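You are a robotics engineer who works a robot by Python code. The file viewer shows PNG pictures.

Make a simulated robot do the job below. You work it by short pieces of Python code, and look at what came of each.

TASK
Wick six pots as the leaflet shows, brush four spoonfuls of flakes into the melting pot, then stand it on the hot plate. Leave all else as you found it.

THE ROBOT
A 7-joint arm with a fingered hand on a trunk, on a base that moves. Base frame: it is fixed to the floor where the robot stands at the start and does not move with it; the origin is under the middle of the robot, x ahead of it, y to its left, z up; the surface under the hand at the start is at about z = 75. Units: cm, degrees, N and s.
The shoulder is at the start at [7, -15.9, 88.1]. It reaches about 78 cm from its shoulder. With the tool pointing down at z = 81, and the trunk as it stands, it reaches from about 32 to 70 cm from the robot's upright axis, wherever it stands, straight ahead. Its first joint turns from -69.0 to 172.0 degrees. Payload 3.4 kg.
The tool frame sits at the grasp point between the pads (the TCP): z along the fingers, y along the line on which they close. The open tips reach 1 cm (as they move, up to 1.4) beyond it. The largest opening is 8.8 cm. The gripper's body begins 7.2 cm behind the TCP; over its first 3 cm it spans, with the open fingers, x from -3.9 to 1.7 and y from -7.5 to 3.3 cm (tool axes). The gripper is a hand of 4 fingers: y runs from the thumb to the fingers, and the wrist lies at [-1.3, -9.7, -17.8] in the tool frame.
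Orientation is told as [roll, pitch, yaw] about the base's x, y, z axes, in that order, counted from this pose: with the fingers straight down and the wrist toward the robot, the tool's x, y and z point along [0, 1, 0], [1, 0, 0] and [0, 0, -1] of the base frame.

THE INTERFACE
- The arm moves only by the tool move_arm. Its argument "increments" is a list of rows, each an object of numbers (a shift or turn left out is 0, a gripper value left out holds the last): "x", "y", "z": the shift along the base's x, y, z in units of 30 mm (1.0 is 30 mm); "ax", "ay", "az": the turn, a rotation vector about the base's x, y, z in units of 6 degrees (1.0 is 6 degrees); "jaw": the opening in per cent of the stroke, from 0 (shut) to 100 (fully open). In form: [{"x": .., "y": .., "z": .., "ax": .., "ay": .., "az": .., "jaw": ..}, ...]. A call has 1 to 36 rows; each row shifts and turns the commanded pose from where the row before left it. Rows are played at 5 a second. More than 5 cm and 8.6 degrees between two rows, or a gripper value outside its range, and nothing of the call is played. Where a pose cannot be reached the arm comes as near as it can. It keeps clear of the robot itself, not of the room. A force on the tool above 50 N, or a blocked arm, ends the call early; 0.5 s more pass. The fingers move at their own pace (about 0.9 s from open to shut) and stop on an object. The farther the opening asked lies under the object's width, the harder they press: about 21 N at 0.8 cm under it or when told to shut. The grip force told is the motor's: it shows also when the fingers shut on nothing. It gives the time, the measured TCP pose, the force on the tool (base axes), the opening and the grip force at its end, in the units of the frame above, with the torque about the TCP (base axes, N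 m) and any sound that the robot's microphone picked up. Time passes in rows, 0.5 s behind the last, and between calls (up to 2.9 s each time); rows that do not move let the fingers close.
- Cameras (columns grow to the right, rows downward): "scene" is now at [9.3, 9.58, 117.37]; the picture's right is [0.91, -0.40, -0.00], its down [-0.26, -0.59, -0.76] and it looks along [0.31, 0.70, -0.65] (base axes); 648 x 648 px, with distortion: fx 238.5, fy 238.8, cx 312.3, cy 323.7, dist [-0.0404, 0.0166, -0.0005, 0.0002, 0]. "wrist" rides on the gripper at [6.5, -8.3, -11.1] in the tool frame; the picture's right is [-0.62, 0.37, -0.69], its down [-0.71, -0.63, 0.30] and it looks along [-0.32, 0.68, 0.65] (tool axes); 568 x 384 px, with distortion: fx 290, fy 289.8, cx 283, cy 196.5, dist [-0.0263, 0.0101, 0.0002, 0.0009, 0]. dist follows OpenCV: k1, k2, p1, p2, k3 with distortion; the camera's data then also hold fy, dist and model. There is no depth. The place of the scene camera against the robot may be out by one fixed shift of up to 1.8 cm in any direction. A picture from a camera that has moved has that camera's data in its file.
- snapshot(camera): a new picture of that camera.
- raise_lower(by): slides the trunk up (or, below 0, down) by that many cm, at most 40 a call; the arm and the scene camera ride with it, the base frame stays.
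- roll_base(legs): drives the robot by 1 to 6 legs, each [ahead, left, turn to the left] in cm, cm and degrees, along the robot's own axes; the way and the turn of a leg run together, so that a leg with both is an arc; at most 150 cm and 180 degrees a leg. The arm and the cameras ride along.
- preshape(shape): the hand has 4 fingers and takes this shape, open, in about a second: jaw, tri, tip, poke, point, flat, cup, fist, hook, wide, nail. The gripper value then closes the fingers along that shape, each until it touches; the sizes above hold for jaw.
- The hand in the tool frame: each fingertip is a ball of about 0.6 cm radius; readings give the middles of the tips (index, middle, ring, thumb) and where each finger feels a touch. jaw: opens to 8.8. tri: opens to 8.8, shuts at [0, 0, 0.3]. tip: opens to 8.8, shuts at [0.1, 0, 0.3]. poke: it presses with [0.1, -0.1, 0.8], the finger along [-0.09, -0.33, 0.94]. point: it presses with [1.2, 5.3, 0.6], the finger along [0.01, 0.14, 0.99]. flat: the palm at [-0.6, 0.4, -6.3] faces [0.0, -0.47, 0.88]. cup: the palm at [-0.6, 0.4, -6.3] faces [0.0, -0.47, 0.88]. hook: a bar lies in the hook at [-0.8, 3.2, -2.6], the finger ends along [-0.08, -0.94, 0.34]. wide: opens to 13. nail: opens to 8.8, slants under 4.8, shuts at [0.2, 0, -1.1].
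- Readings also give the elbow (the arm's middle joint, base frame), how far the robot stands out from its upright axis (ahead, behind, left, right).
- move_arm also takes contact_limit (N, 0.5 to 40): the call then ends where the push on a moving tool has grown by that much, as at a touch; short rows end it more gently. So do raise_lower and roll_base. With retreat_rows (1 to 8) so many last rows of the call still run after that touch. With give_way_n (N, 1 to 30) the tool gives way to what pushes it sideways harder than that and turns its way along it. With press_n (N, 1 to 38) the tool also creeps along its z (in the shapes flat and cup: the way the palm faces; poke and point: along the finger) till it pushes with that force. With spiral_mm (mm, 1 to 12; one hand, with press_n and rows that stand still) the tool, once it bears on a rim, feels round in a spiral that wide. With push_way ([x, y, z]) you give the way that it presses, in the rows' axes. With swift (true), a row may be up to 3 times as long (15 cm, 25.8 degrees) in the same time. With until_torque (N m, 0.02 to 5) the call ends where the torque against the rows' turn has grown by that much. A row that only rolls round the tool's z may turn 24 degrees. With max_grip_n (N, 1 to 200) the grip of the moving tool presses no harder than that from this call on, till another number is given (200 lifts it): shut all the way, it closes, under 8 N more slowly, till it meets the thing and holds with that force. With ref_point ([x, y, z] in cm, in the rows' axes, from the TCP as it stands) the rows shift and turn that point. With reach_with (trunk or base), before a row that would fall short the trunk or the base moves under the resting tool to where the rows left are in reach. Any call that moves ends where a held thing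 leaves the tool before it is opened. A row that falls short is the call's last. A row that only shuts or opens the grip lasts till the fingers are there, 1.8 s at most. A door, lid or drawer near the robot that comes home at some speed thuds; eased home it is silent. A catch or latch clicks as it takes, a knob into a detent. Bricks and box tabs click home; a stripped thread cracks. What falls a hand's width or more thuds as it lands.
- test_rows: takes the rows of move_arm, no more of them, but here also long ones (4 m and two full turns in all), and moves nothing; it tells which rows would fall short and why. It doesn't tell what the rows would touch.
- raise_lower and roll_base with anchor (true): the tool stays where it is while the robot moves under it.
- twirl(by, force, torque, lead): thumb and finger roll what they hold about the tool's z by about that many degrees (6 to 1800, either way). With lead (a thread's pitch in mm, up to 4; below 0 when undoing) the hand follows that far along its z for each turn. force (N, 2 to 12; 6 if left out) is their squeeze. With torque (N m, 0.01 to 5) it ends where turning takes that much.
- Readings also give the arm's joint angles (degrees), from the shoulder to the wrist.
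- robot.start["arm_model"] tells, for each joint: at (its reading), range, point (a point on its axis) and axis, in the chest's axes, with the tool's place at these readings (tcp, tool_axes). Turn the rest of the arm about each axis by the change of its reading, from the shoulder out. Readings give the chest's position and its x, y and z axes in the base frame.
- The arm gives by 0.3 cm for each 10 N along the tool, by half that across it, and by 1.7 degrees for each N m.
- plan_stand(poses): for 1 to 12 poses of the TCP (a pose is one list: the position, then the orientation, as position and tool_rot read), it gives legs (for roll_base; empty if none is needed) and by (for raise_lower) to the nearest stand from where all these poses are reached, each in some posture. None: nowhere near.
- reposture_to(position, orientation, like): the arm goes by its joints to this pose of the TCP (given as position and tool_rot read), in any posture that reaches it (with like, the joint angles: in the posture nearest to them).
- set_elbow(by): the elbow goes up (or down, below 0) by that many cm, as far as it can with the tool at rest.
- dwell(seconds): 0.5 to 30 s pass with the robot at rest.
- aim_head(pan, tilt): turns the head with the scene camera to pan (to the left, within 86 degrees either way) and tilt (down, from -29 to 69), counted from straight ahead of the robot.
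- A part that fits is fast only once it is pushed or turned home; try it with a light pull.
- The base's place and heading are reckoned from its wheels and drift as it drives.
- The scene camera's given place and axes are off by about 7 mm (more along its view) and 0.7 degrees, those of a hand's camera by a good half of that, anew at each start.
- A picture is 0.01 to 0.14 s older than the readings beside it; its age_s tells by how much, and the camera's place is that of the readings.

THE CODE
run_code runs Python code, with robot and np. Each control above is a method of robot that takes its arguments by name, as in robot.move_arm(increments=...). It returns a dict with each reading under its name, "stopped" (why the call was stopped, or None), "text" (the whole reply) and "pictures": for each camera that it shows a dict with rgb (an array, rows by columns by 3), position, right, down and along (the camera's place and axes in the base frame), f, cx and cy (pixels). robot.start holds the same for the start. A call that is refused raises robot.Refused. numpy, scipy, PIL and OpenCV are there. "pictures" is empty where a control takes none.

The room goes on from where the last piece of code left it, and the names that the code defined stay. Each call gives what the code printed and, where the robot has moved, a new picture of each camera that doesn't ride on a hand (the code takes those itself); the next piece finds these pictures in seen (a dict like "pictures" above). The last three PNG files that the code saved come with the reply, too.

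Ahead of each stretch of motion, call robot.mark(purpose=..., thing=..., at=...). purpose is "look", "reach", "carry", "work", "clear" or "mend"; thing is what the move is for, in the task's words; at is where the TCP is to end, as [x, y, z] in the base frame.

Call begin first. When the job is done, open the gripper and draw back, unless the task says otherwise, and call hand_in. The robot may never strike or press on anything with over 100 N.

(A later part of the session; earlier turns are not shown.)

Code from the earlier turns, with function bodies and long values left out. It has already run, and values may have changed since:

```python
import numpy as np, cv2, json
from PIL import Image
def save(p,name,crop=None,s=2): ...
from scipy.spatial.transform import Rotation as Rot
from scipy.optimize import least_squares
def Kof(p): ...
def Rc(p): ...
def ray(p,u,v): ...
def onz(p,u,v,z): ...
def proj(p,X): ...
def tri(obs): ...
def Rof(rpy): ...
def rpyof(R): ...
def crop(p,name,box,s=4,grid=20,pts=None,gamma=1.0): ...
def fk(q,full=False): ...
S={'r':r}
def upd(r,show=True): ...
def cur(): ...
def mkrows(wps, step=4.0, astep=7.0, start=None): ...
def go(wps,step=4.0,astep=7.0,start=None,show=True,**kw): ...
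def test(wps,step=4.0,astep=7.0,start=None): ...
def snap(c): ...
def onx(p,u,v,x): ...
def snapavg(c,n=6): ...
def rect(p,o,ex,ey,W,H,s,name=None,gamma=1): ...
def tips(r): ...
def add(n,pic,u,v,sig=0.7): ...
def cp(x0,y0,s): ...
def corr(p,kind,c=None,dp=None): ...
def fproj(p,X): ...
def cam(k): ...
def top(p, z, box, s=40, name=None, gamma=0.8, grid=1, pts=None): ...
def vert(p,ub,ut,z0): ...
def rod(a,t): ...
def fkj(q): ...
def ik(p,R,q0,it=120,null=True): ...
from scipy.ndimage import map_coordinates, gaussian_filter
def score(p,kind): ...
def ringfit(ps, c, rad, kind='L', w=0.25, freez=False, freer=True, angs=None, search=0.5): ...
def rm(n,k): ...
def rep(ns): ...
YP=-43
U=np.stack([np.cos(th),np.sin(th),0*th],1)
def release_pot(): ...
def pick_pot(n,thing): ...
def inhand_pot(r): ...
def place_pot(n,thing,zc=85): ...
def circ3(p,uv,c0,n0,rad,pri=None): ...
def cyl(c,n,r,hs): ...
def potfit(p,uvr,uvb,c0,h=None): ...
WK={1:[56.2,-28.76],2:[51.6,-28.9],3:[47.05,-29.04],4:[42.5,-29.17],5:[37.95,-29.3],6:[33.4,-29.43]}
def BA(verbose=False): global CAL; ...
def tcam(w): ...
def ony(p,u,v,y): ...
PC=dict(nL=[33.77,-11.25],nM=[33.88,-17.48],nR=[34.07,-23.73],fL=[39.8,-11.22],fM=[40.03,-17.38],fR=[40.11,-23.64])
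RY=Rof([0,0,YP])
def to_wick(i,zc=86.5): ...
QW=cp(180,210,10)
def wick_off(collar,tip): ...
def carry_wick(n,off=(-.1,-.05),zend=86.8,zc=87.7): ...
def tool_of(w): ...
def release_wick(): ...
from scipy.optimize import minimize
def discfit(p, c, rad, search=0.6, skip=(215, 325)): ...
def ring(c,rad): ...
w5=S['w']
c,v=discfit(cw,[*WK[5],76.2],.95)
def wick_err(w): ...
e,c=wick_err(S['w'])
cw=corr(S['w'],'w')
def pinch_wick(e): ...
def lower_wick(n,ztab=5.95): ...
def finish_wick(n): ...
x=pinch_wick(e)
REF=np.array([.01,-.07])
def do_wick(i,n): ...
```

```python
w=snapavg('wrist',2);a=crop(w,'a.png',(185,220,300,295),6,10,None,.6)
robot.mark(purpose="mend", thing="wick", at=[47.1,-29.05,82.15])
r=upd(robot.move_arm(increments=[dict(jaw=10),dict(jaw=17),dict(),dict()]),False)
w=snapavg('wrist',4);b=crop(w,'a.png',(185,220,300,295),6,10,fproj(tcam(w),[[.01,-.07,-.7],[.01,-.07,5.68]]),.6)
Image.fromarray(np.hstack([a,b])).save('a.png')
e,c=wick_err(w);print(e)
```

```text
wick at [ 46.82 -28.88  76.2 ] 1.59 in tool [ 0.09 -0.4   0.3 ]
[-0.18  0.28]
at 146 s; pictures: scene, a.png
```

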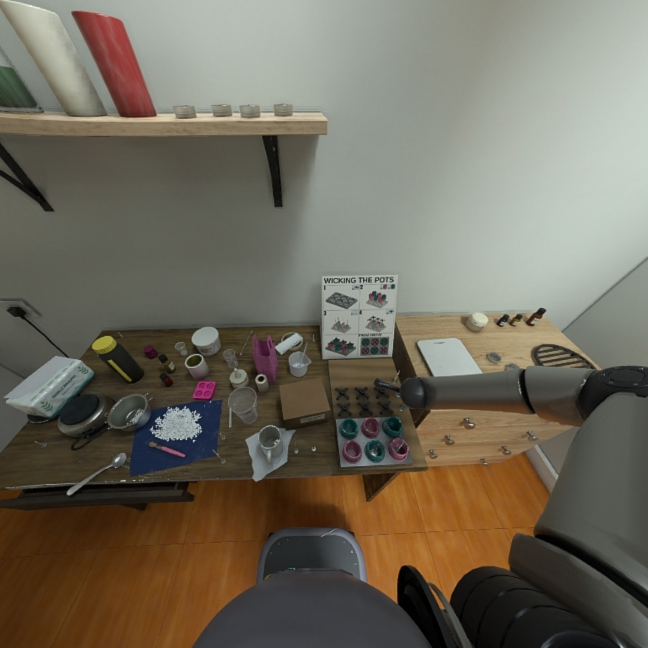

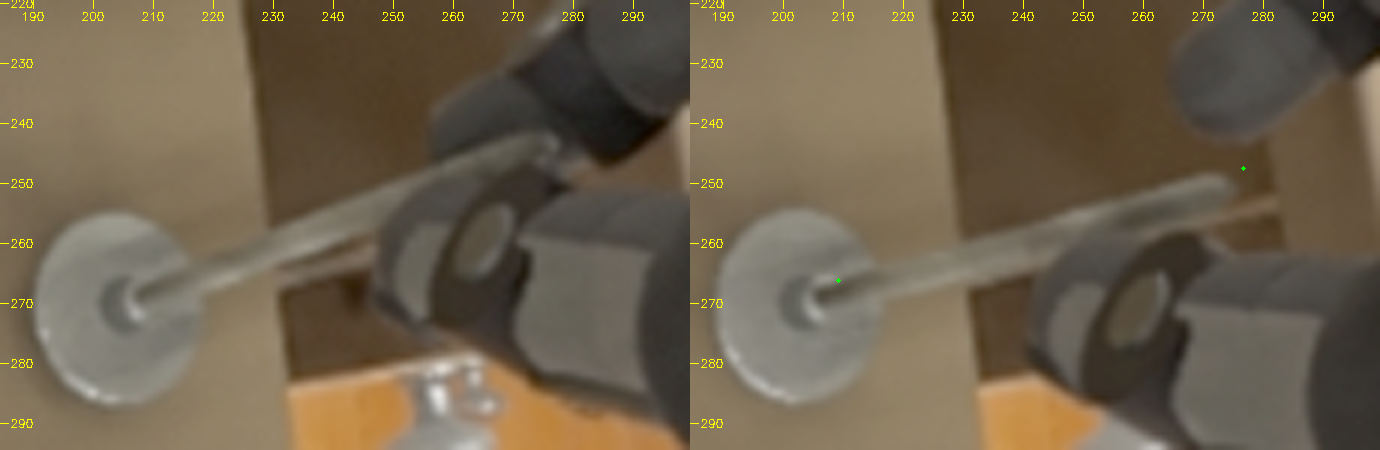

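```python
robot.mark(purpose="reach", thing="wick", at=[46.85,-28.9,82.15])
r=upd(robot.move_arm(increments=[dict(x=float(e[0])/3,y=float(e[1])/3),dict(),dict()]),False)
w=snapavg('wrist',3);e,c=wick_err(w);print(e)
x=pinch_wick(e if np.linalg.norm(e)>.08 else np.zeros(2));print('offset in pinch',x)
if x is not None and abs(x-.02)<.14: print(finish_wick('fL'))
```

```text
wick at [ 46.85 -28.82  76.27] 1.55 in tool [ 0.03 -0.14  0.3 ]
[-0.04  0.06]
stopped: None | t=148.1 position=[46.87, -28.95, 82.12] tool_rot=[-0.3, -0.3, -43.0] wrist_force=[-0.4, -0.3, -0.7] torque=[0.02, 0.01, 0.02] gripper_width=0.0 finger_force=0.8
    mean force: [-0.12, 0.19, -0.15]
    joint angles: [106.5, 52.2, 29.5, 109.3, 38.1, 57.8, -52.3]
    elbow: [25.06, -36.89, 121.95]
    joints allow a turn about the tool's z of: [280.0, -220.0]
[0.2, 0.46, 0.3] [-0.06, -0.33, 0.29]
offset in pinch None
at 148 s; pictures: scene
```

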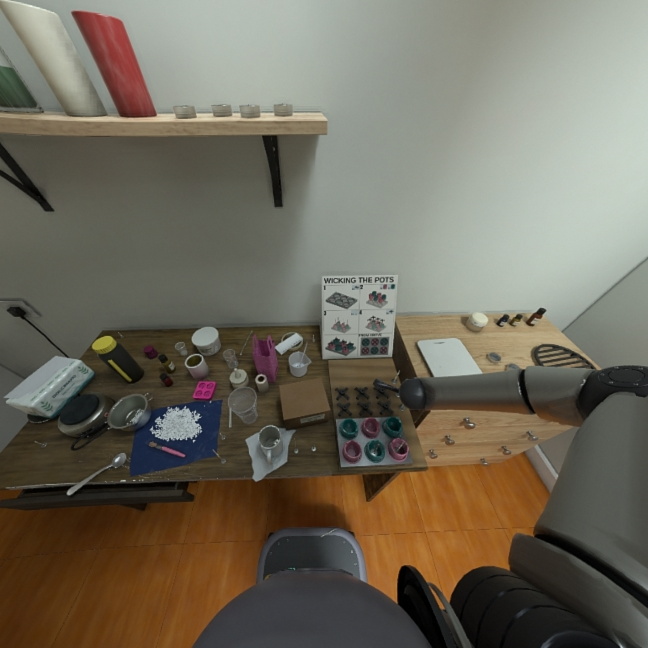

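```python
w0_=w;a=crop(w0_,'a.png',(185,220,300,295),6,10,fproj(tcam(w),[[.01,-.07,-.7],[.01,-.07,5.68]]),.6)
w=snapavg('wrist',3);b=crop(w,'a.png',(185,220,300,295),6,10,None,.6)
Image.fromarray(np.hstack([a,b])).save('a.png')
```

```text
at 148 s; pictures: a.png
```

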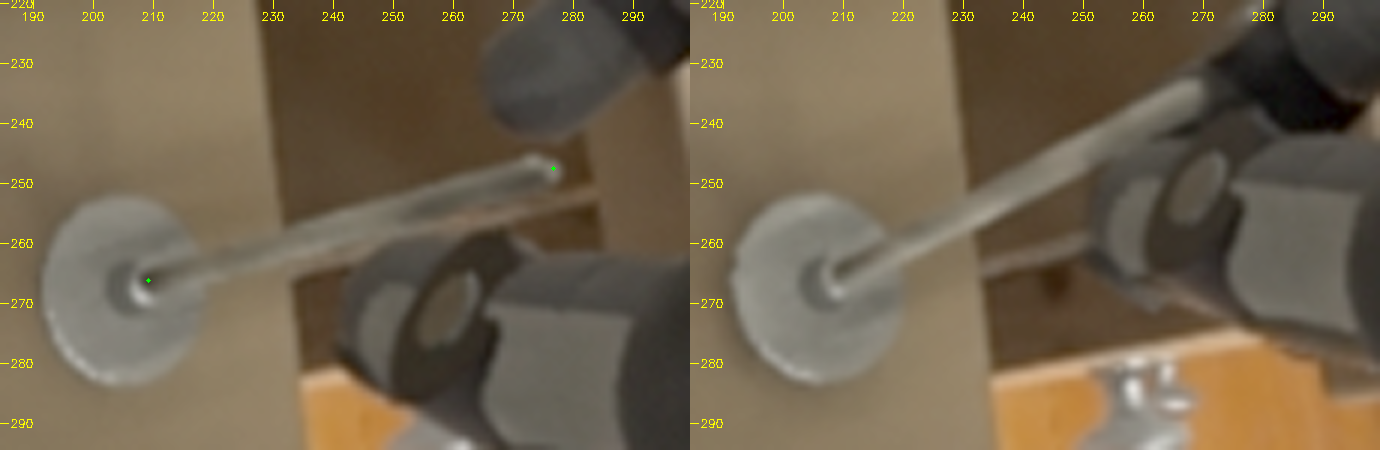

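```python
REF=np.array([-.04,-.02])
def pinch_wick(e):
    rows=[dict(x=float(e[0])/3,y=float(e[1])/3)] if np.linalg.norm(e)>.04 else []
    r=upd(robot.move_arm(increments=rows+[dict(jaw=11),dict(),dict(jaw=6),dict(jaw=1.2),dict()],max_grip_n=1.0))
    t=r.get('touch');print(r['fingertips'][0],r['fingertips'][3])
    if not t or t[0] is None or t[3] is None: return None
    return (t[0][0]+t[3][0])/2
robot.mark(purpose="mend", thing="wick", at=[46.9,-28.85,82.15])
r=upd(robot.move_arm(increments=[dict(jaw=10),dict(jaw=20),dict(),dict()]),False)
w=snapavg('wrist',4);e,c=wick_err(w);print(e)
a=crop(w,'a.png',(185,220,300,295),6,10,fproj(tcam(w),[[*REF,-.7],[*REF,5.68]]),.6)
x=pinch_wick(e);print('offset in pinch',x)
w=snapavg('wrist',2);b=crop(w,'a.png',(185,220,300,295),6,10,None,.6)
Image.fromarray(np.hstack([a,b])).save('a.png')
```

```text
wick at [ 46.85 -28.81  76.27] 1.56 in tool [ 0.03 -0.13  0.3 ]
[-0.03  0.13]
stopped: None | t=152.7 position=[46.85, -28.77, 82.16] tool_rot=[-0.3, -0.3, -43.0] wrist_force=[-0.1, -1.0, -0.8] torque=[-0.03, 0.0, -0.02] gripper_width=0.27 finger_force=0.8
    mean force: [0.04, -0.22, -0.05]
    touch: [[0.27, 0.09, 0.27], -, -, [0.31, -0.16, 0.3]]
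    joint angles: [106.4, 52.0, 29.6, 109.5, 38.1, 58.0, -52.0]
    elbow: [25.21, -37.12, 121.99]
    joints allow a turn about the tool's z of: [280.0, -220.0]
[0.03, 0.6, 0.3] [0.02, -0.64, 0.21]
offset in pinch 0.29000000000000004
at 153 s; pictures: scene, a.png
```

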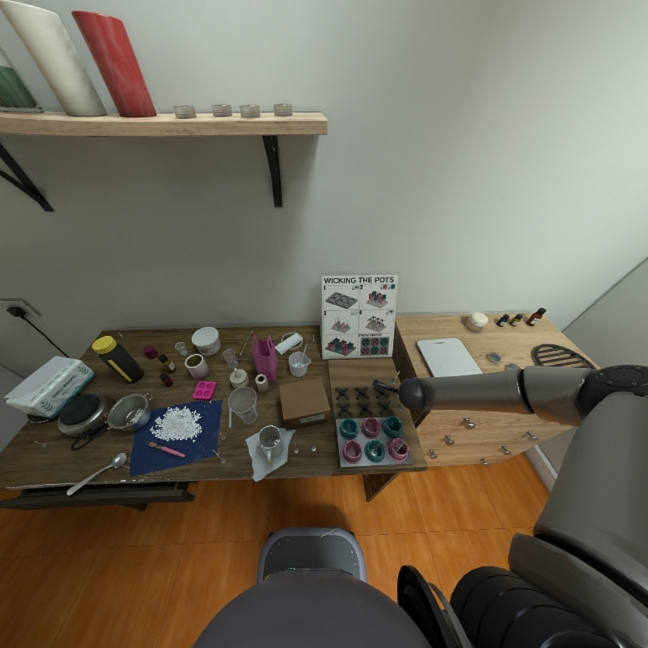

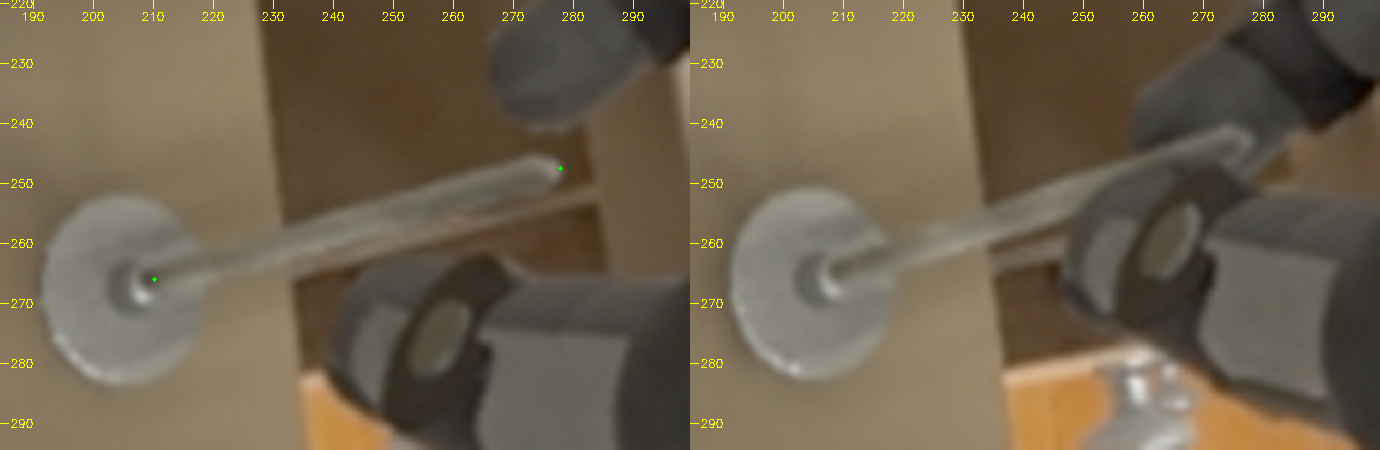

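```python
REF=np.array([-.06,-.0])
def centre_wick(maxit=2,tol=.045):
    for it in range(maxit+1):
        w=snapavg('wrist',3);S['w']=w;e,c=wick_err(w);et=RY[:2,:2].T@e;print('err tool',et)
        if (abs(et[0])<tol and abs(et[1])<.13) or it==maxit: break
        upd(robot.move_arm(increments=[dict(x=float(e[0])/3,y=float(e[1])/3)]),False)
    S['ima']=crop(w,'a.png',(185,220,300,295),6,10,fproj(tcam(w),[[*REF,-.7],[*REF,5.68]]),.6)
    return et
robot.mark(purpose="mend", thing="wick", at=[46.9,-28.65,82.15])
r=upd(robot.move_arm(increments=[dict(jaw=10),dict(jaw=20),dict(),dict()]),False)
et=centre_wick()
```

```text
wick at [ 46.75 -28.59  76.19] 1.59 in tool [ 0.15 -0.14  0.3 ]
err tool [ 0.21 -0.14]
wick at [ 46.91 -28.59  76.22] 1.57 in tool [-0.08 -0.02  0.3 ]
err tool [-0.02 -0.02]
at 155 s; pictures: scene, a.png
```

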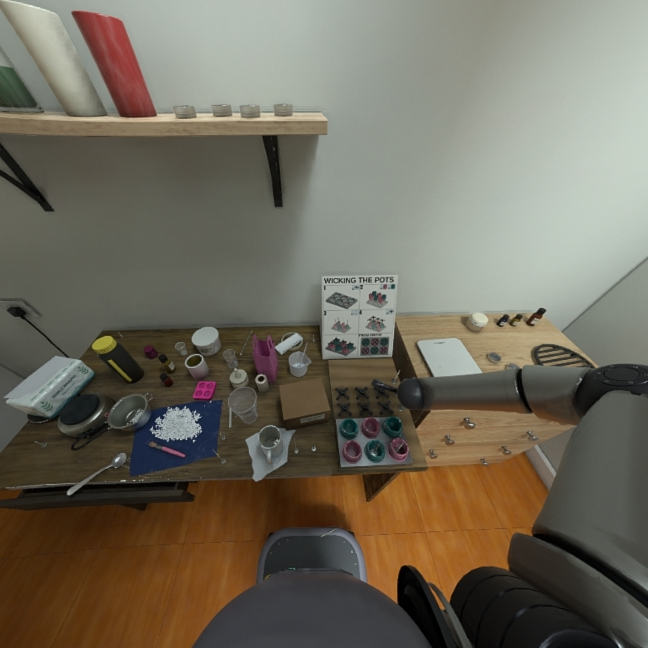

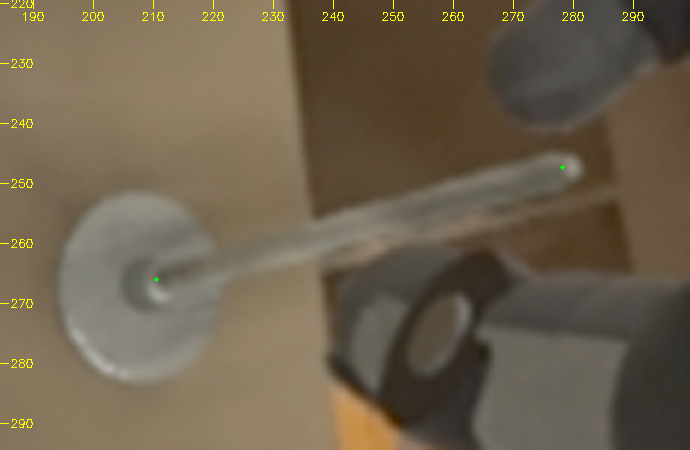

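```python
robot.mark(purpose="reach", thing="wick", at=[46.9,-28.55,82.15])
x=pinch_wick(np.zeros(2));print('offset in pinch',x)
if x is not None and abs(x-.02)<.14: print(finish_wick('fL'))
```

```text
stopped: None | t=157.5 position=[46.75, -28.52, 82.11] tool_rot=[-0.3, -0.3, -43.0] wrist_force=[0.9, 0.2, -0.4] torque=[0.03, 0.0, 0.01] gripper_width=0.02 finger_force=1.1
    mean force: [0.02, -0.17, 0.04]
    touch: [[-0.02, 0.1, 0.32], -, -, [0.05, -0.17, 0.35]]
    joint angles: [106.2, 51.6, 29.8, 109.4, 38.2, 58.1, -51.7]
    elbow: [25.26, -36.8, 121.46]
    joints allow a turn about the tool's z of: [280.0, -220.0]
[0.12, 0.57, 0.45] [0.03, -0.77, 0.25]
offset in pinch 0.015000000000000001
stopped: None | t=161.2 position=[39.98, -11.38, 86.87] tool_rot=[0.2, 0.1, -43.0] wrist_force=[0.2, 0.4, 0.0] torque=[-0.01, 0.0, -0.02] gripper_width=0.02 finger_force=1.4
    touch: [[0.03, 0.19, 0.35], -, -, [-0.01, -0.17, 0.26]]
    joint angles: [104.2, 30.4, 44.1, 127.2, 52.1, 82.7, -30.8]
    elbow: [31.86, -28.5, 123.31]
    joints allow a turn about the tool's z of: [250.0, -290.0]
rim [ 39.7  -11.06  80.55] tab [ 39.62 -10.92  80.83] 1.53 shift [ 0.12 -0.2 ]
stopped: None | t=162.5 position=[40.21, -11.44, 83.12] tool_rot=[0.2, 0.1, -43.0] wrist_force=[0.7, 0.3, 0.9] torque=[0.01, 0.0, 0.02] gripper_width=0.09 finger_force=0.7
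    touch: [[0.01, 0.13, 0.21], -, -, [-0.04, -0.18, 0.26]]
    joint angles: [97.7, 28.5, 42.5, 122.2, 47.0, 81.0, -28.8]
    elbow: [32.24, -27.5, 120.54]
    joints allow a turn about the tool's z of: [250.0, -280.0]
True
at 164 s; pictures: scene, a.png, b.png
```

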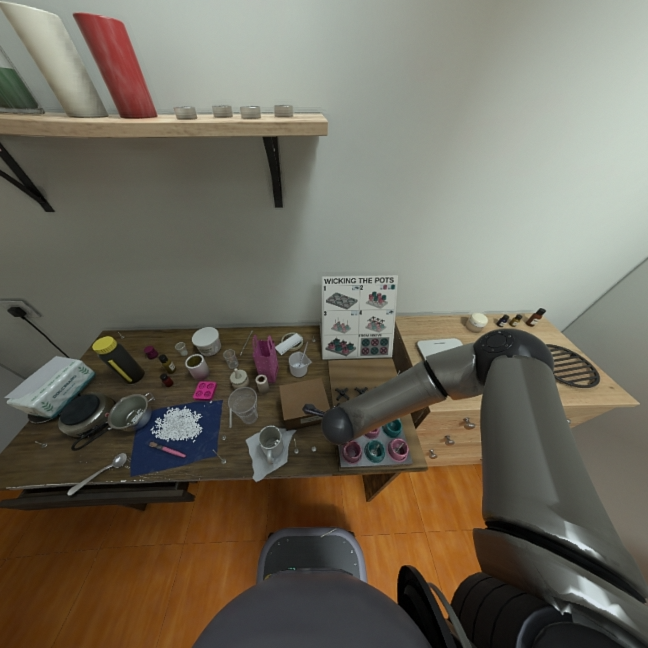

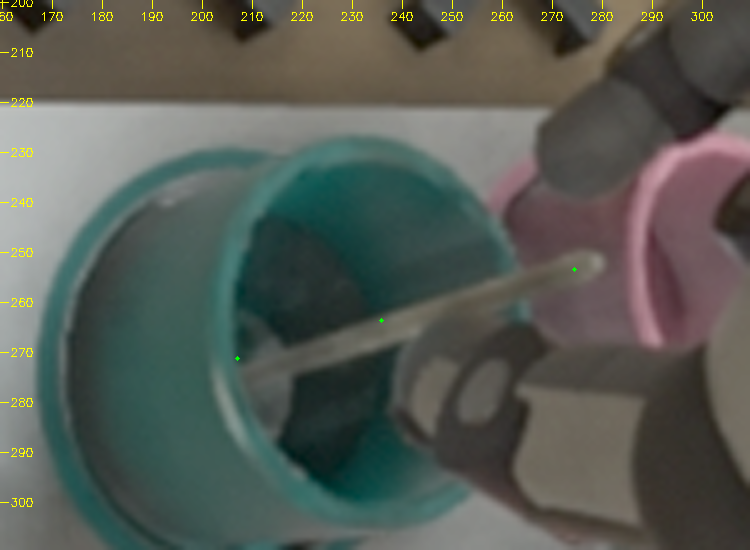

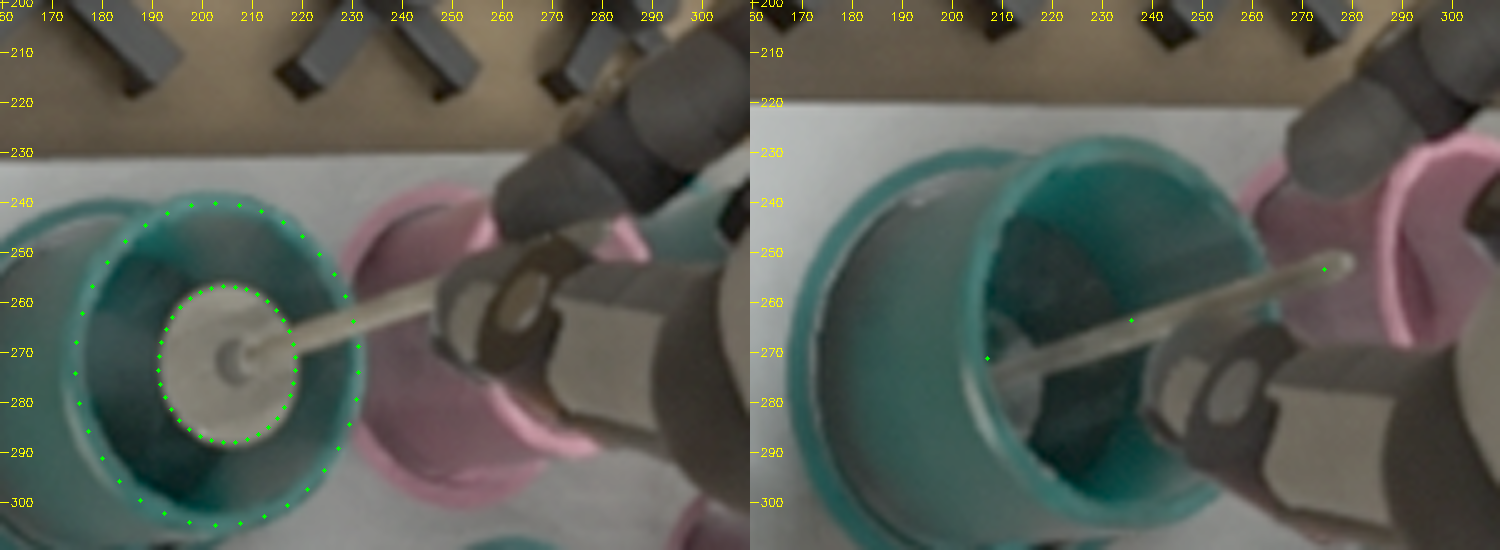

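```python
w=snapavg('wrist',6);cw=corr(w,'w')
rim=ringfit([cw],[*PC['fL'],80.55],2.05,freer=False,search=.3)[0];print(rim)
crop(w,'a.png',(190,220,300,310),11,10,fproj(cw,np.vstack([ring([*rim[:2],77.05],1.0),ring(rim,2.05),[[*rim[:2],83.8],[*rim[:2],80.55],[*rim[:2],77.4]]])),.5);
```

```text
[ 40.16 -10.99  80.55]
at 164 s; pictures: a.png
```

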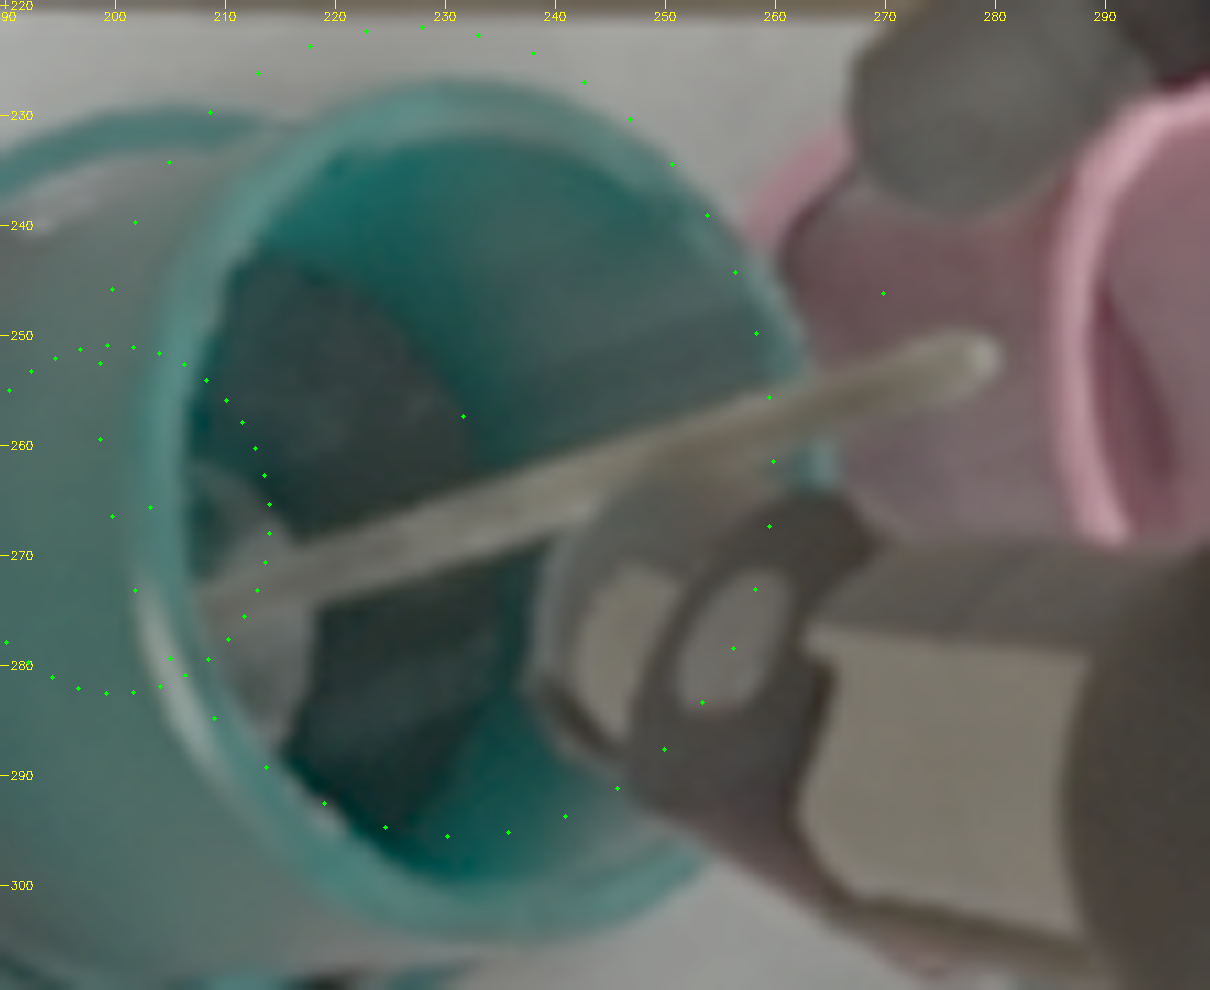

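```python
Q=cp(190,220,11)
def circ2(p,uv,z):
    X=np.array([onz(p,*q,z)[:2] for q in uv]);s=least_squares(lambda x:np.linalg.norm(X-x[:2],axis=1)-x[2],[*X.mean(0),2]);return s.x,np.std(s.fun)
cc,e=circ2(cw,[Q(*a) for a in [(480,108),(340,130),(225,240),(165,420),(165,600),(240,790),(370,895),(530,925),(690,880),(790,340),(710,205),(600,130),(820,470)]],80.55);print(cc,e)
print('tip',onz(cw,*Q(978,357),83.85)[:2]-cc[:2])
X=np.array([onz(cw,*Q(*a),77.15)[:2] for a in [(200,463),(262,505),(305,575),(314,640),(298,700),(275,740)]]);s_=least_squares(lambda x:np.linalg.norm(X-x,axis=1)-1.0,cc[:2]);print('tab',s_.x-cc[:2],np.std(s_.fun))
```

```text
[ 39.71 -11.28   2.1 ] 0.03083848152814619
tip [ 0.14 -0.17]
tab [-0.22  0.14] 0.013917200661675642
at 164 s; pictures: none, as the robot has not moved
```

```python
pt,Rt=tool_of(w);g=Rt.T@(np.array([39.79,-11.40,82.85])-pt);e=RY[:2,:2]@(g[:2]-REF);print(pt,g,e)
robot.mark(purpose="mend", thing="wick", at=[40.0,-11.55,83.1])
upd(robot.move_arm(increments=[dict(x=float(e[0])/3,y=float(e[1])/3)]),False)
w=snapavg('wrist',3);a=crop(w,'a.png',(185,220,300,305),6,10,fproj(tcam(w),[[*REF,-.7],[*REF,5.68]]),.55)
x=pinch_wick(np.zeros(2));print(x)
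w=snapavg('wrist',3);b=crop(w,'a.png',(185,220,300,305),6,10,None,.55)
Image.fromarray(np.hstack([a,b])).save('a.png')
```

```text
[ 40.11 -11.42  83.18] [-0.21 -0.25  0.33] [-0.28  0.06]
stopped: None | t=172.7 position=[39.84, -11.37, 83.2] tool_rot=[0.2, 0.1, -43.0] wrist_force=[-0.6, 0.2, 0.0] torque=[0.01, 0.02, 0.02] gripper_width=0.21 finger_force=0.7
    mean force: [0.09, -0.13, 0.02]
    touch: [[0.14, 0.13, 0.3], -, -, [0.06, -0.25, 0.33]]
    joint angles: [97.7, 28.4, 42.4, 122.5, 46.9, 81.2, -28.5]
    elbow: [32.5, -27.44, 120.54]
    joints allow a turn about the tool's z of: [250.0, -290.0]
[0.13, 0.68, 0.4] [-0.05, -0.64, 0.17]
0.1
at 173 s; pictures: scene, a.png
```

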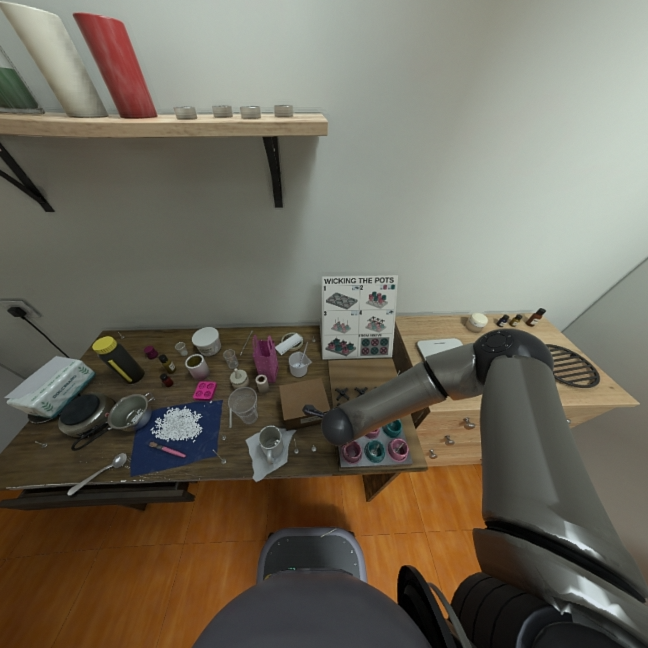

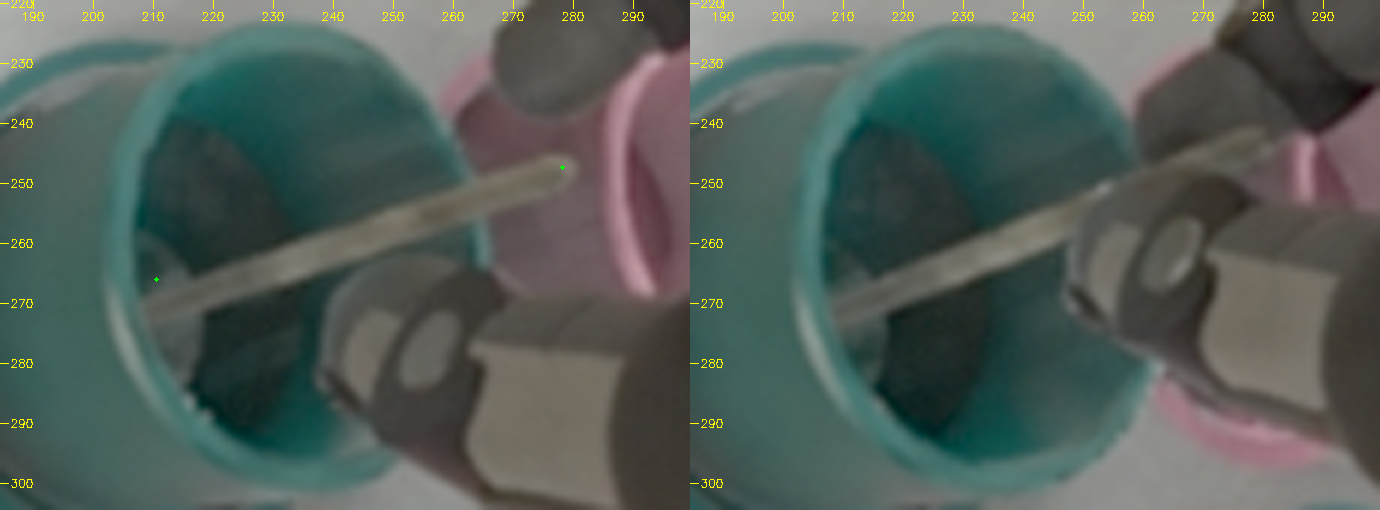

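```python
def rimfit(p,c,z=80.55,search=.4):
    # outer and inner ridge in brightness, robust: fixed radius, best of two radii and widths
    best=None
    for rad,wd in((2.06,.2),(2.1,.17)):
        o=ringfit([p],[c[0],c[1],z],rad,'L',wd,freer=False,search=search)
        if best is None or o[2]>best[2]: best=o
    return best
cw=corr(w,'w');pt,Rt=tool_of(w);print(rimfit(cw,PC['fL']))
Q=cp(185,220,6)
cc,e=circ2(cw,[Q(a[0]-690,a[1]) for a in [(975,33),(900,48),(840,110),(808,220),(815,330),(860,425),(930,475),(1010,480),(1090,445),(1135,390),(1130,150),(1070,70)]],80.55);print(cc,e)
tc=tcam(w);col=pt+Rt@onz(tc,208.3,272.3,5.75);pin=pt+Rt@np.array([.03,-.05,.3]);print('collar',col,'pinch',pin)
d=(pin-col)/np.linalg.norm(pin-col);rv=np.cross(d,[0,0,1]);print(np.degrees(rv))
p,R=cur();sh=cc[:2]-pin[:2];print(sh)
r=go([dict(p=p+[0,0,.3]),dict(p=p+[*sh,.35],R=Rot.from_rotvec(rv).as_matrix()@R,n=2),dict()])
w=snapavg('wrist',3);cw=corr(w,'w');rim=rimfit(cw,PC['fL']);print(rim);rim=rim[0]
crop(w,'a.png',(190,220,300,310),9,10,fproj(cw,np.vstack([ring([*rim[:2],77.4],1.0),ring(rim,2.08),[[*rim[:2],84.1],[*rim[:2],80.55],[*rim[:2],77.7]]])),.5);
```

```text
(array([ 39.89, -11.18,  80.55]), 2.1, np.float64(0.25))
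[ 39.73 -11.12   2.05] 0.040923892452984556
collar [ 39.53 -11.3   77.28] pinch [ 39.92 -11.37  82.73]
[-0.76 -4.04  0.  ]
[-0.19  0.25]
stopped: None | t=174.1 position=[39.64, -11.27, 83.51] tool_rot=[2.6, -3.6, -43.0] wrist_force=[-0.4, 0.1, 0.9] torque=[-0.02, 0.0, 0.03] gripper_width=0.19 finger_force=1.4
    touch: [[0.03, 0.15, 0.31], -, -, [0.15, -0.08, 0.27]]
    joint angles: [96.9, 26.8, 41.7, 124.5, 43.2, 85.2, -23.2]
    elbow: [32.72, -26.79, 120.13]
    joints allow a turn about the tool's z of: [250.0, -300.0]
(array([ 39.84, -11.19,  80.55]), 2.1, np.float64(0.3))
at 174 s; pictures: scene, a.png
```

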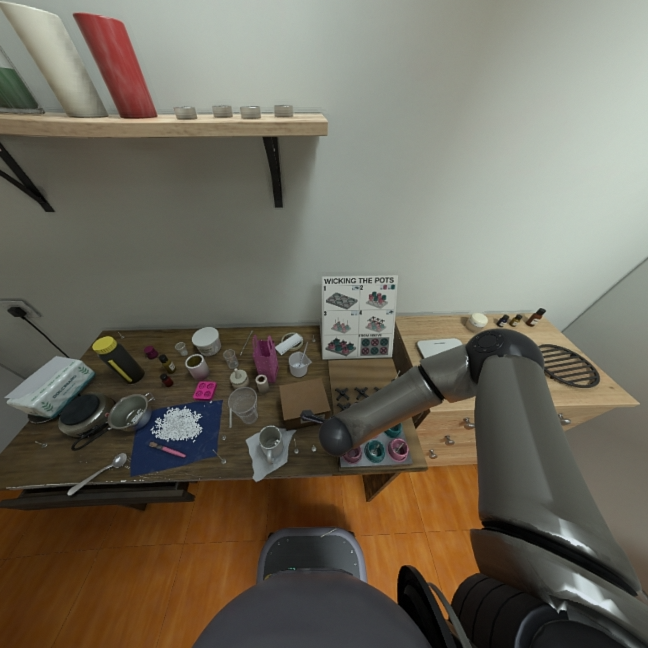

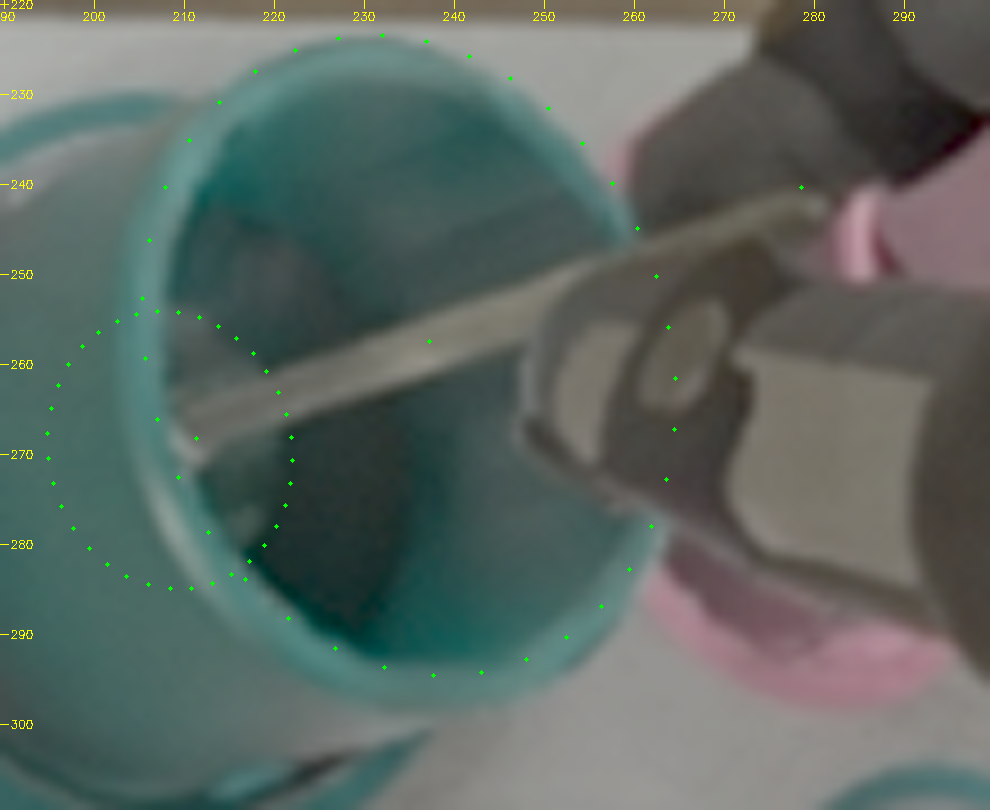

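```python
p,R=cur()
r=go([dict(p=p+[-.1,.05,-.1]),dict(p=p+[-.1,.05,-.38]),dict()])
release_wick()
w=snapavg('wrist',5);cw=corr(w,'w')
crop(w,'a.png',(190,215,300,310),9,10,None,.5);
```

```text
stopped: None | t=174.9 position=[39.34, -11.08, 83.07] tool_rot=[2.6, -3.6, -43.0] wrist_force=[1.1, 0.1, 1.0] torque=[0.0, 0.01, -0.01] gripper_width=0.35 finger_force=0.7
    touch: [[0.15, 0.13, 0.34], -, -, [0.27, -0.12, 0.24]]
    joint angles: [96.3, 26.6, 41.3, 124.1, 42.7, 85.1, -22.8]
    elbow: [32.79, -26.39, 119.85]
    joints allow a turn about the tool's z of: [250.0, -300.0]
at 176 s; pictures: scene, a.png
```

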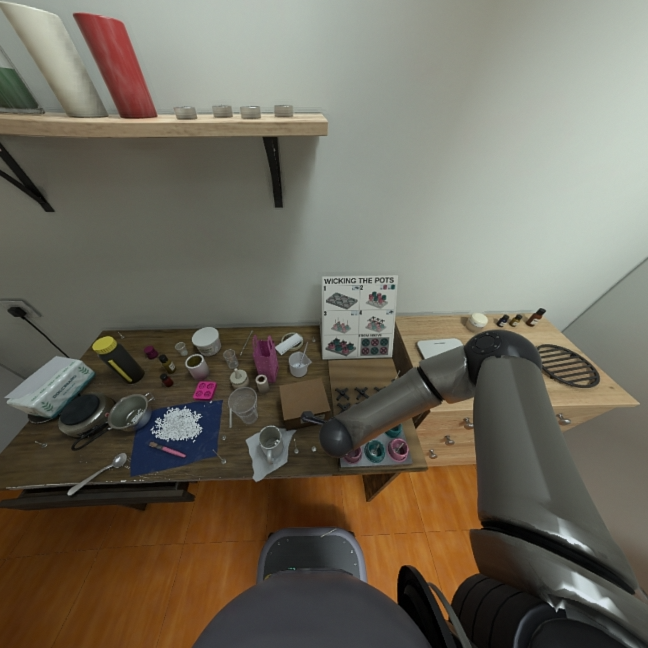

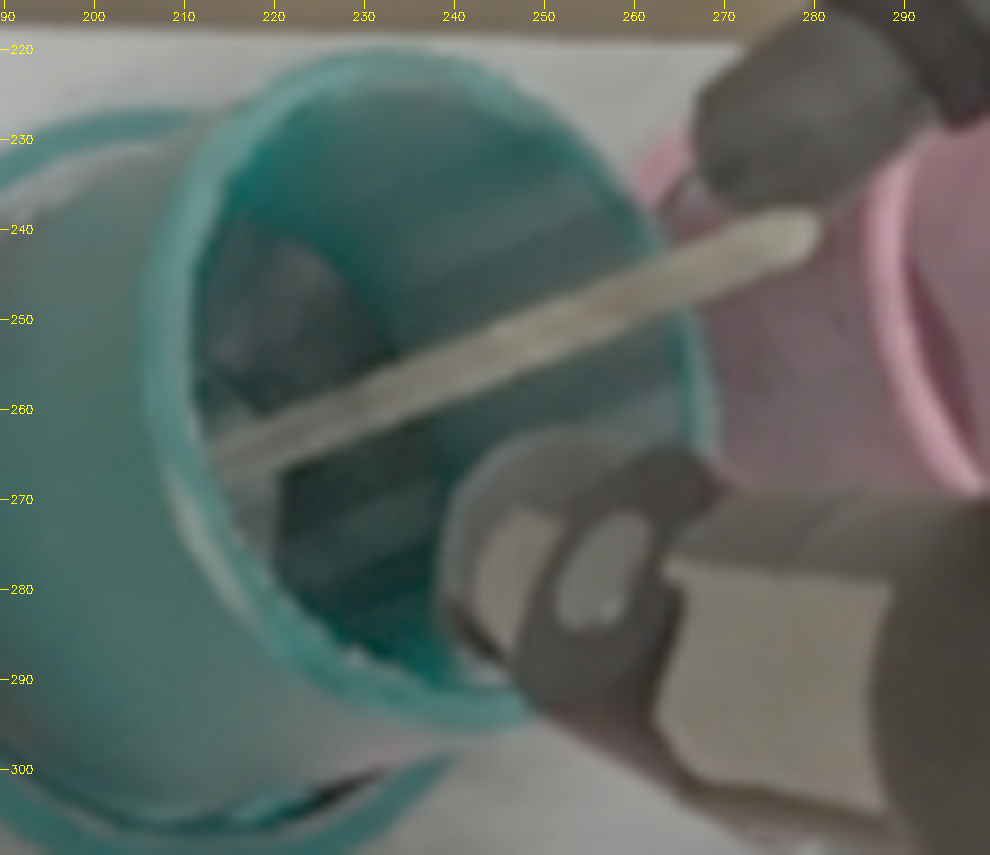

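```python
def rimfit(p,c,z=80.55,search=.45,ri=1.93,ro=2.22):
    im=gaussian_filter(p['rgb'].astype(float),(.7,.7,0));im=np.sqrt(im)
    t=np.radians(np.arange(0,360,5));UU=np.stack([np.cos(t),np.sin(t),0*t],1)
    def val(c):
        def f(rr):
            uv=fproj(p,c+UU*rr)[:,::-1].T;return np.stack([map_coordinates(im[...,k],uv,order=1,mode='nearest') for k in range(3)],1)
        a=f(ri+.06)-f(ri-.06);b=f(ro+.06)-f(ro-.06)
        return np.mean(np.tanh(np.maximum(a.mean(1),0)/.7)+np.tanh(np.linalg.norm(b,axis=1)/1.2))
    c=np.array([c[0],c[1],z]);g=np.arange(-search,search+.01,.06)
    b=max((val(c+[a,b,0]),a,b) for a in g for b in g);c=c+[b[1],b[2],0]
    o=minimize(lambda x:-val(c+[x[0],x[1],0]),[0,0],method='Nelder-Mead',options=dict(initial_simplex=[[0,0],[.04,0],[0,.04]],xatol=.002))
    return c+[*o.x,0],round(-o.fun,2)
Q=cp(190,215,9)
cc,e=circ2(cw,[Q(*a) for a in [(395,68),(300,90),(215,180),(168,320),(180,490),(250,630),(360,705),(460,712),(705,430),(690,320),(640,205),(540,105)]],80.55);print(cc,e,rimfit(cw,PC['fL']))
print('tip',onz(cw,*Q(797,234),83.8)[:2]-cc[:2])
print('low',[onz(cw,*Q(225,455),z)[:2]-cc[:2] for z in (77.5,77.7,77.9)])
for k,n in(('w11','nR'),('w11','fR'),('w7','nL'),('w8','nM')): print(n,rimfit(cam(k),PC[n]))
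```

```text
[ 39.67 -11.15   2.1 ] 0.04789317666070605 (array([ 39.72, -11.17,  80.55]), np.float64(1.48))
tip [0.03 0.06]
low [array([ 0.2 , -0.23]), array([ 0.17, -0.1 ]), array([0.13, 0.03])]
nR (array([ 34.11, -23.73,  80.55]), np.float64(1.81))
fR (array([ 40.11, -23.66,  80.55]), np.float64(1.78))
nL (array([ 33.73, -11.3 ,  80.55]), np.float64(1.9))
nM (array([ 33.74, -17.49,  80.55]), np.float64(1.93))
at 176 s; pictures: none, as the robot has not moved
```

```python
PC.update(nL=[33.75,-11.28],nM=[33.76,-17.48],nR=[34.08,-23.73],fL=[39.73,-11.18],fM=[40.0,-17.4],fR=[40.11,-23.65])
REF=np.array([-.07,0.])
def carry_wick(n,off=(0,-.05),zend=85.6,zc=87.7):
    p,R=cur();t=np.array(PC[n])-RY[:2,:2]@np.array(off)
    robot.mark(purpose="carry", thing="wick", at=[float(t[0]),float(t[1]),83.05])
    d=t-p[:2];L=np.linalg.norm(d);d/=L
    return go([dict(p=[p[0],p[1],p[2]+.7],R=[0,0,YP]),dict(p=[p[0],p[1],zc-1.2],step=1.5),dict(p=[*(p[:2]+.4*d),zc-.3]),dict(p=[*(p[:2]+1.5*d),zc]),dict(p=[*(t-1.5*d),zc],step=2),dict(p=[*(t-.4*d),zc-.1]),dict(p=[*t,zc-.6]),dict(p=[*t,zend],step=.8)])
def lower_wick(n,ztab=5.95):
    w=snapavg('wrist',2);cw=corr(w,'w');pt,Rt=tool_of(w);p,R=cur()
    rim,vr=rimfit(cw,PC[n],search=.3)
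    tab,v=discfit(cw,[pt[0],pt[1],pt[2]-ztab],.99,search=.8)
    pin=pt+Rt@np.array([0,-.05,.3])
    print('rim',rim,vr,'tab',tab,v,'pin',pin)
    S['im']=crop(w,'a.png',(160,200,310,310),5,10,fproj(cw,np.vstack([ring(tab,.99),ring(rim,2.07)])),.6)
    if v<.7 or vr<1: return None
    d=(pin-tab)/np.linalg.norm(pin-tab);rv=np.cross(d,[0,0,1]);e=rim[:2]-pin[:2];R1=Rot.from_rotvec(rv).as_matrix()@R
    zz=p[2]-((pt[2]+p[2])/2-ztab-77.15);print('tilt',np.degrees(rv),'shift',e)
    return go([dict(p=[*(p[:2]+e),p[2]-.8],R=R1,n=2),dict(p=[*(p[:2]+e),zz+.4],step=.7),dict(p=[*(p[:2]+e),zz],step=.2)])
def finish_wick(n):
    r=carry_wick(n)
    if r['stopped']: return False
    r=lower_wick(n)
    if r is None: return False
    release_wick()
    w=snapavg('wrist',3);cw=corr(w,'w');rim,v=rimfit(cw,PC[n],search=.3)
    b=crop(w,'a.png',(160,200,310,310),5,10,fproj(cw,np.vstack([ring(rim,2.07),[[*rim[:2],83.8],[*rim[:2],80.55],[*rim[:2],77.6]]])),.55)
    Image.fromarray(np.hstack([S['im'],b])).save('a.png');return True
def do_wick(i,n):
    r=to_wick(i)
    et=centre_wick()
    if abs(et[0])>.07: return False
    x=pinch_wick(np.zeros(2));print('offset in pinch',x)
    if x is None or abs(x-.02)>.15: return False
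    return finish_wick(n)
WK[2]=np.array([51.62,-28.93]);WK[1]=np.array([56.2,-28.8])
print(do_wick(2,'fM'))
```

```text
stopped: None | t=179.4 position=[51.86, -28.89, 82.19] tool_rot=[-0.1, -0.1, -43.0] wrist_force=[-0.8, 0.2, -0.3] torque=[-0.01, 0.03, -0.01] gripper_width=2.05 finger_force=0.2
    joint angles: [103.5, 45.5, 32.8, 97.1, 46.6, 52.2, -58.1]
    elbow: [27.74, -34.9, 121.64]
    joints allow a turn about the tool's z of: [110.0, -150.0]
wick at [ 51.59 -28.98  76.16] 1.64 in tool [-0.33 -0.19  0.3 ]
err tool [-0.26 -0.19]
wick at [ 51.63 -29.01  76.22] 1.62 in tool [-0.07 -0.01  0.3 ]
err tool [-0.   -0.01]
stopped: None | t=182.6 position=[51.48, -28.89, 82.14] tool_rot=[-0.1, -0.1, -43.0] wrist_force=[0.1, 0.2, 0.3] torque=[-0.01, -0.02, -0.02] gripper_width=0.05 finger_force=1.1
    mean force: [0.23, -0.12, -0.05]
    touch: [[-0.07, 0.02, 0.32], -, -, [0.0, -0.32, 0.23]]
    joint angles: [103.8, 46.0, 32.5, 98.0, 46.0, 52.5, -57.7]
    elbow: [27.81, -35.05, 121.84]
    joints allow a turn about the tool's z of: [120.0, -160.0]
[0.05, 0.42, 0.38] [0.0, -0.9, 0.19]
offset in pinch -0.035
stopped: None | t=186.4 position=[40.19, -17.52, 85.8] tool_rot=[-0.1, -0.1, -43.0] wrist_force=[-0.8, -0.7, 0.3] torque=[0.0, 0.03, 0.01] gripper_width=0.0 finger_force=0.6
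    touch: [[0.1, 0.03, 0.25], -, -, [0.11, -0.3, 0.36]]
    joint angles: [106.4, 41.7, 36.4, 128.7, 43.3, 77.6, -36.0]
    elbow: [28.92, -33.42, 123.11]
    joints allow a turn about the tool's z of: [260.0, -270.0]
rim [ 39.91 -17.43  80.55] 1.79 tab [ 39.65 -17.25  79.78] 1.62 pin [ 40.1  -17.44  85.43]
tilt [-1.94 -4.55  0.  ] shift [-0.18  0.02]
stopped: None | t=188.2 position=[39.79, -17.52, 83.13] tool_rot=[1.6, -4.5, -43.1] wrist_force=[-0.6, -0.3, 0.7] torque=[0.04, 0.0, -0.05] gripper_width=0.03 finger_force=1.0
    touch: [[0.13, -0.01, 0.39], -, -, [0.03, -0.3, 0.25]]
    joint angles: [100.0, 37.8, 34.7, 126.7, 35.3, 81.1, -27.9]
    elbow: [30.2, -31.76, 120.96]
    joints allow a turn about the tool's z of: [250.0, -290.0]
True
at 190 s; pictures: scene, a.png
```

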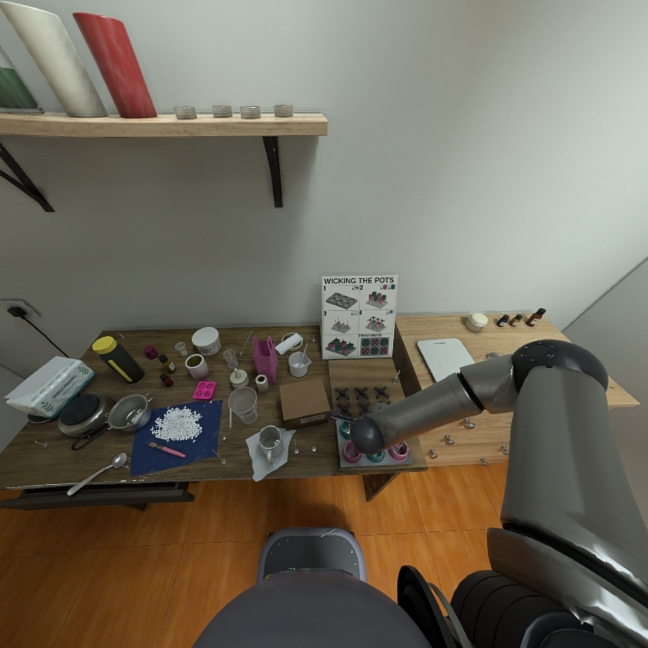

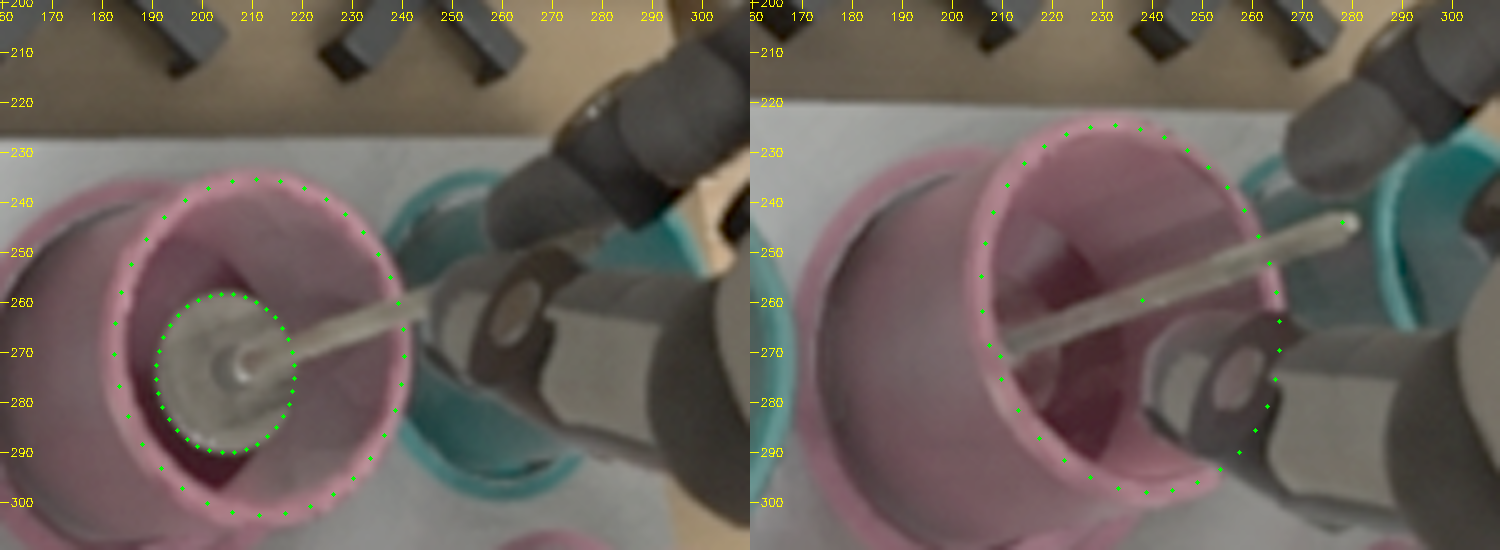

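```python
WK[1]=np.array([56.15,-28.88])
print(do_wick(1,'fR'))
```

```text
stopped: None | t=193.2 position=[56.28, -28.67, 82.1] tool_rot=[0.0, -0.2, -43.1] wrist_force=[0.5, -0.4, -0.6] torque=[0.0, -0.02, -0.03] gripper_width=1.69 finger_force=0.0
    joint angles: [99.4, 39.5, 35.8, 84.9, 53.7, 48.3, -64.3]
    elbow: [29.52, -32.23, 120.63]
    joints allow a turn about the tool's z of: [80.0, -120.0]
wick at [ 56.15 -28.93  76.22] 1.54 in tool [-0.31  0.04  0.3 ]
err tool [-0.24  0.04]
wick at [ 56.27 -28.99  76.2 ] 1.55 in tool [-0.    0.05  0.3 ]
err tool [0.07 0.05]
wick at [ 56.21 -28.81  76.22] 1.58 in tool [ 0.07 -0.09  0.3 ]
err tool [ 0.14 -0.09]
False
at 195 s; pictures: scene, a.png
```

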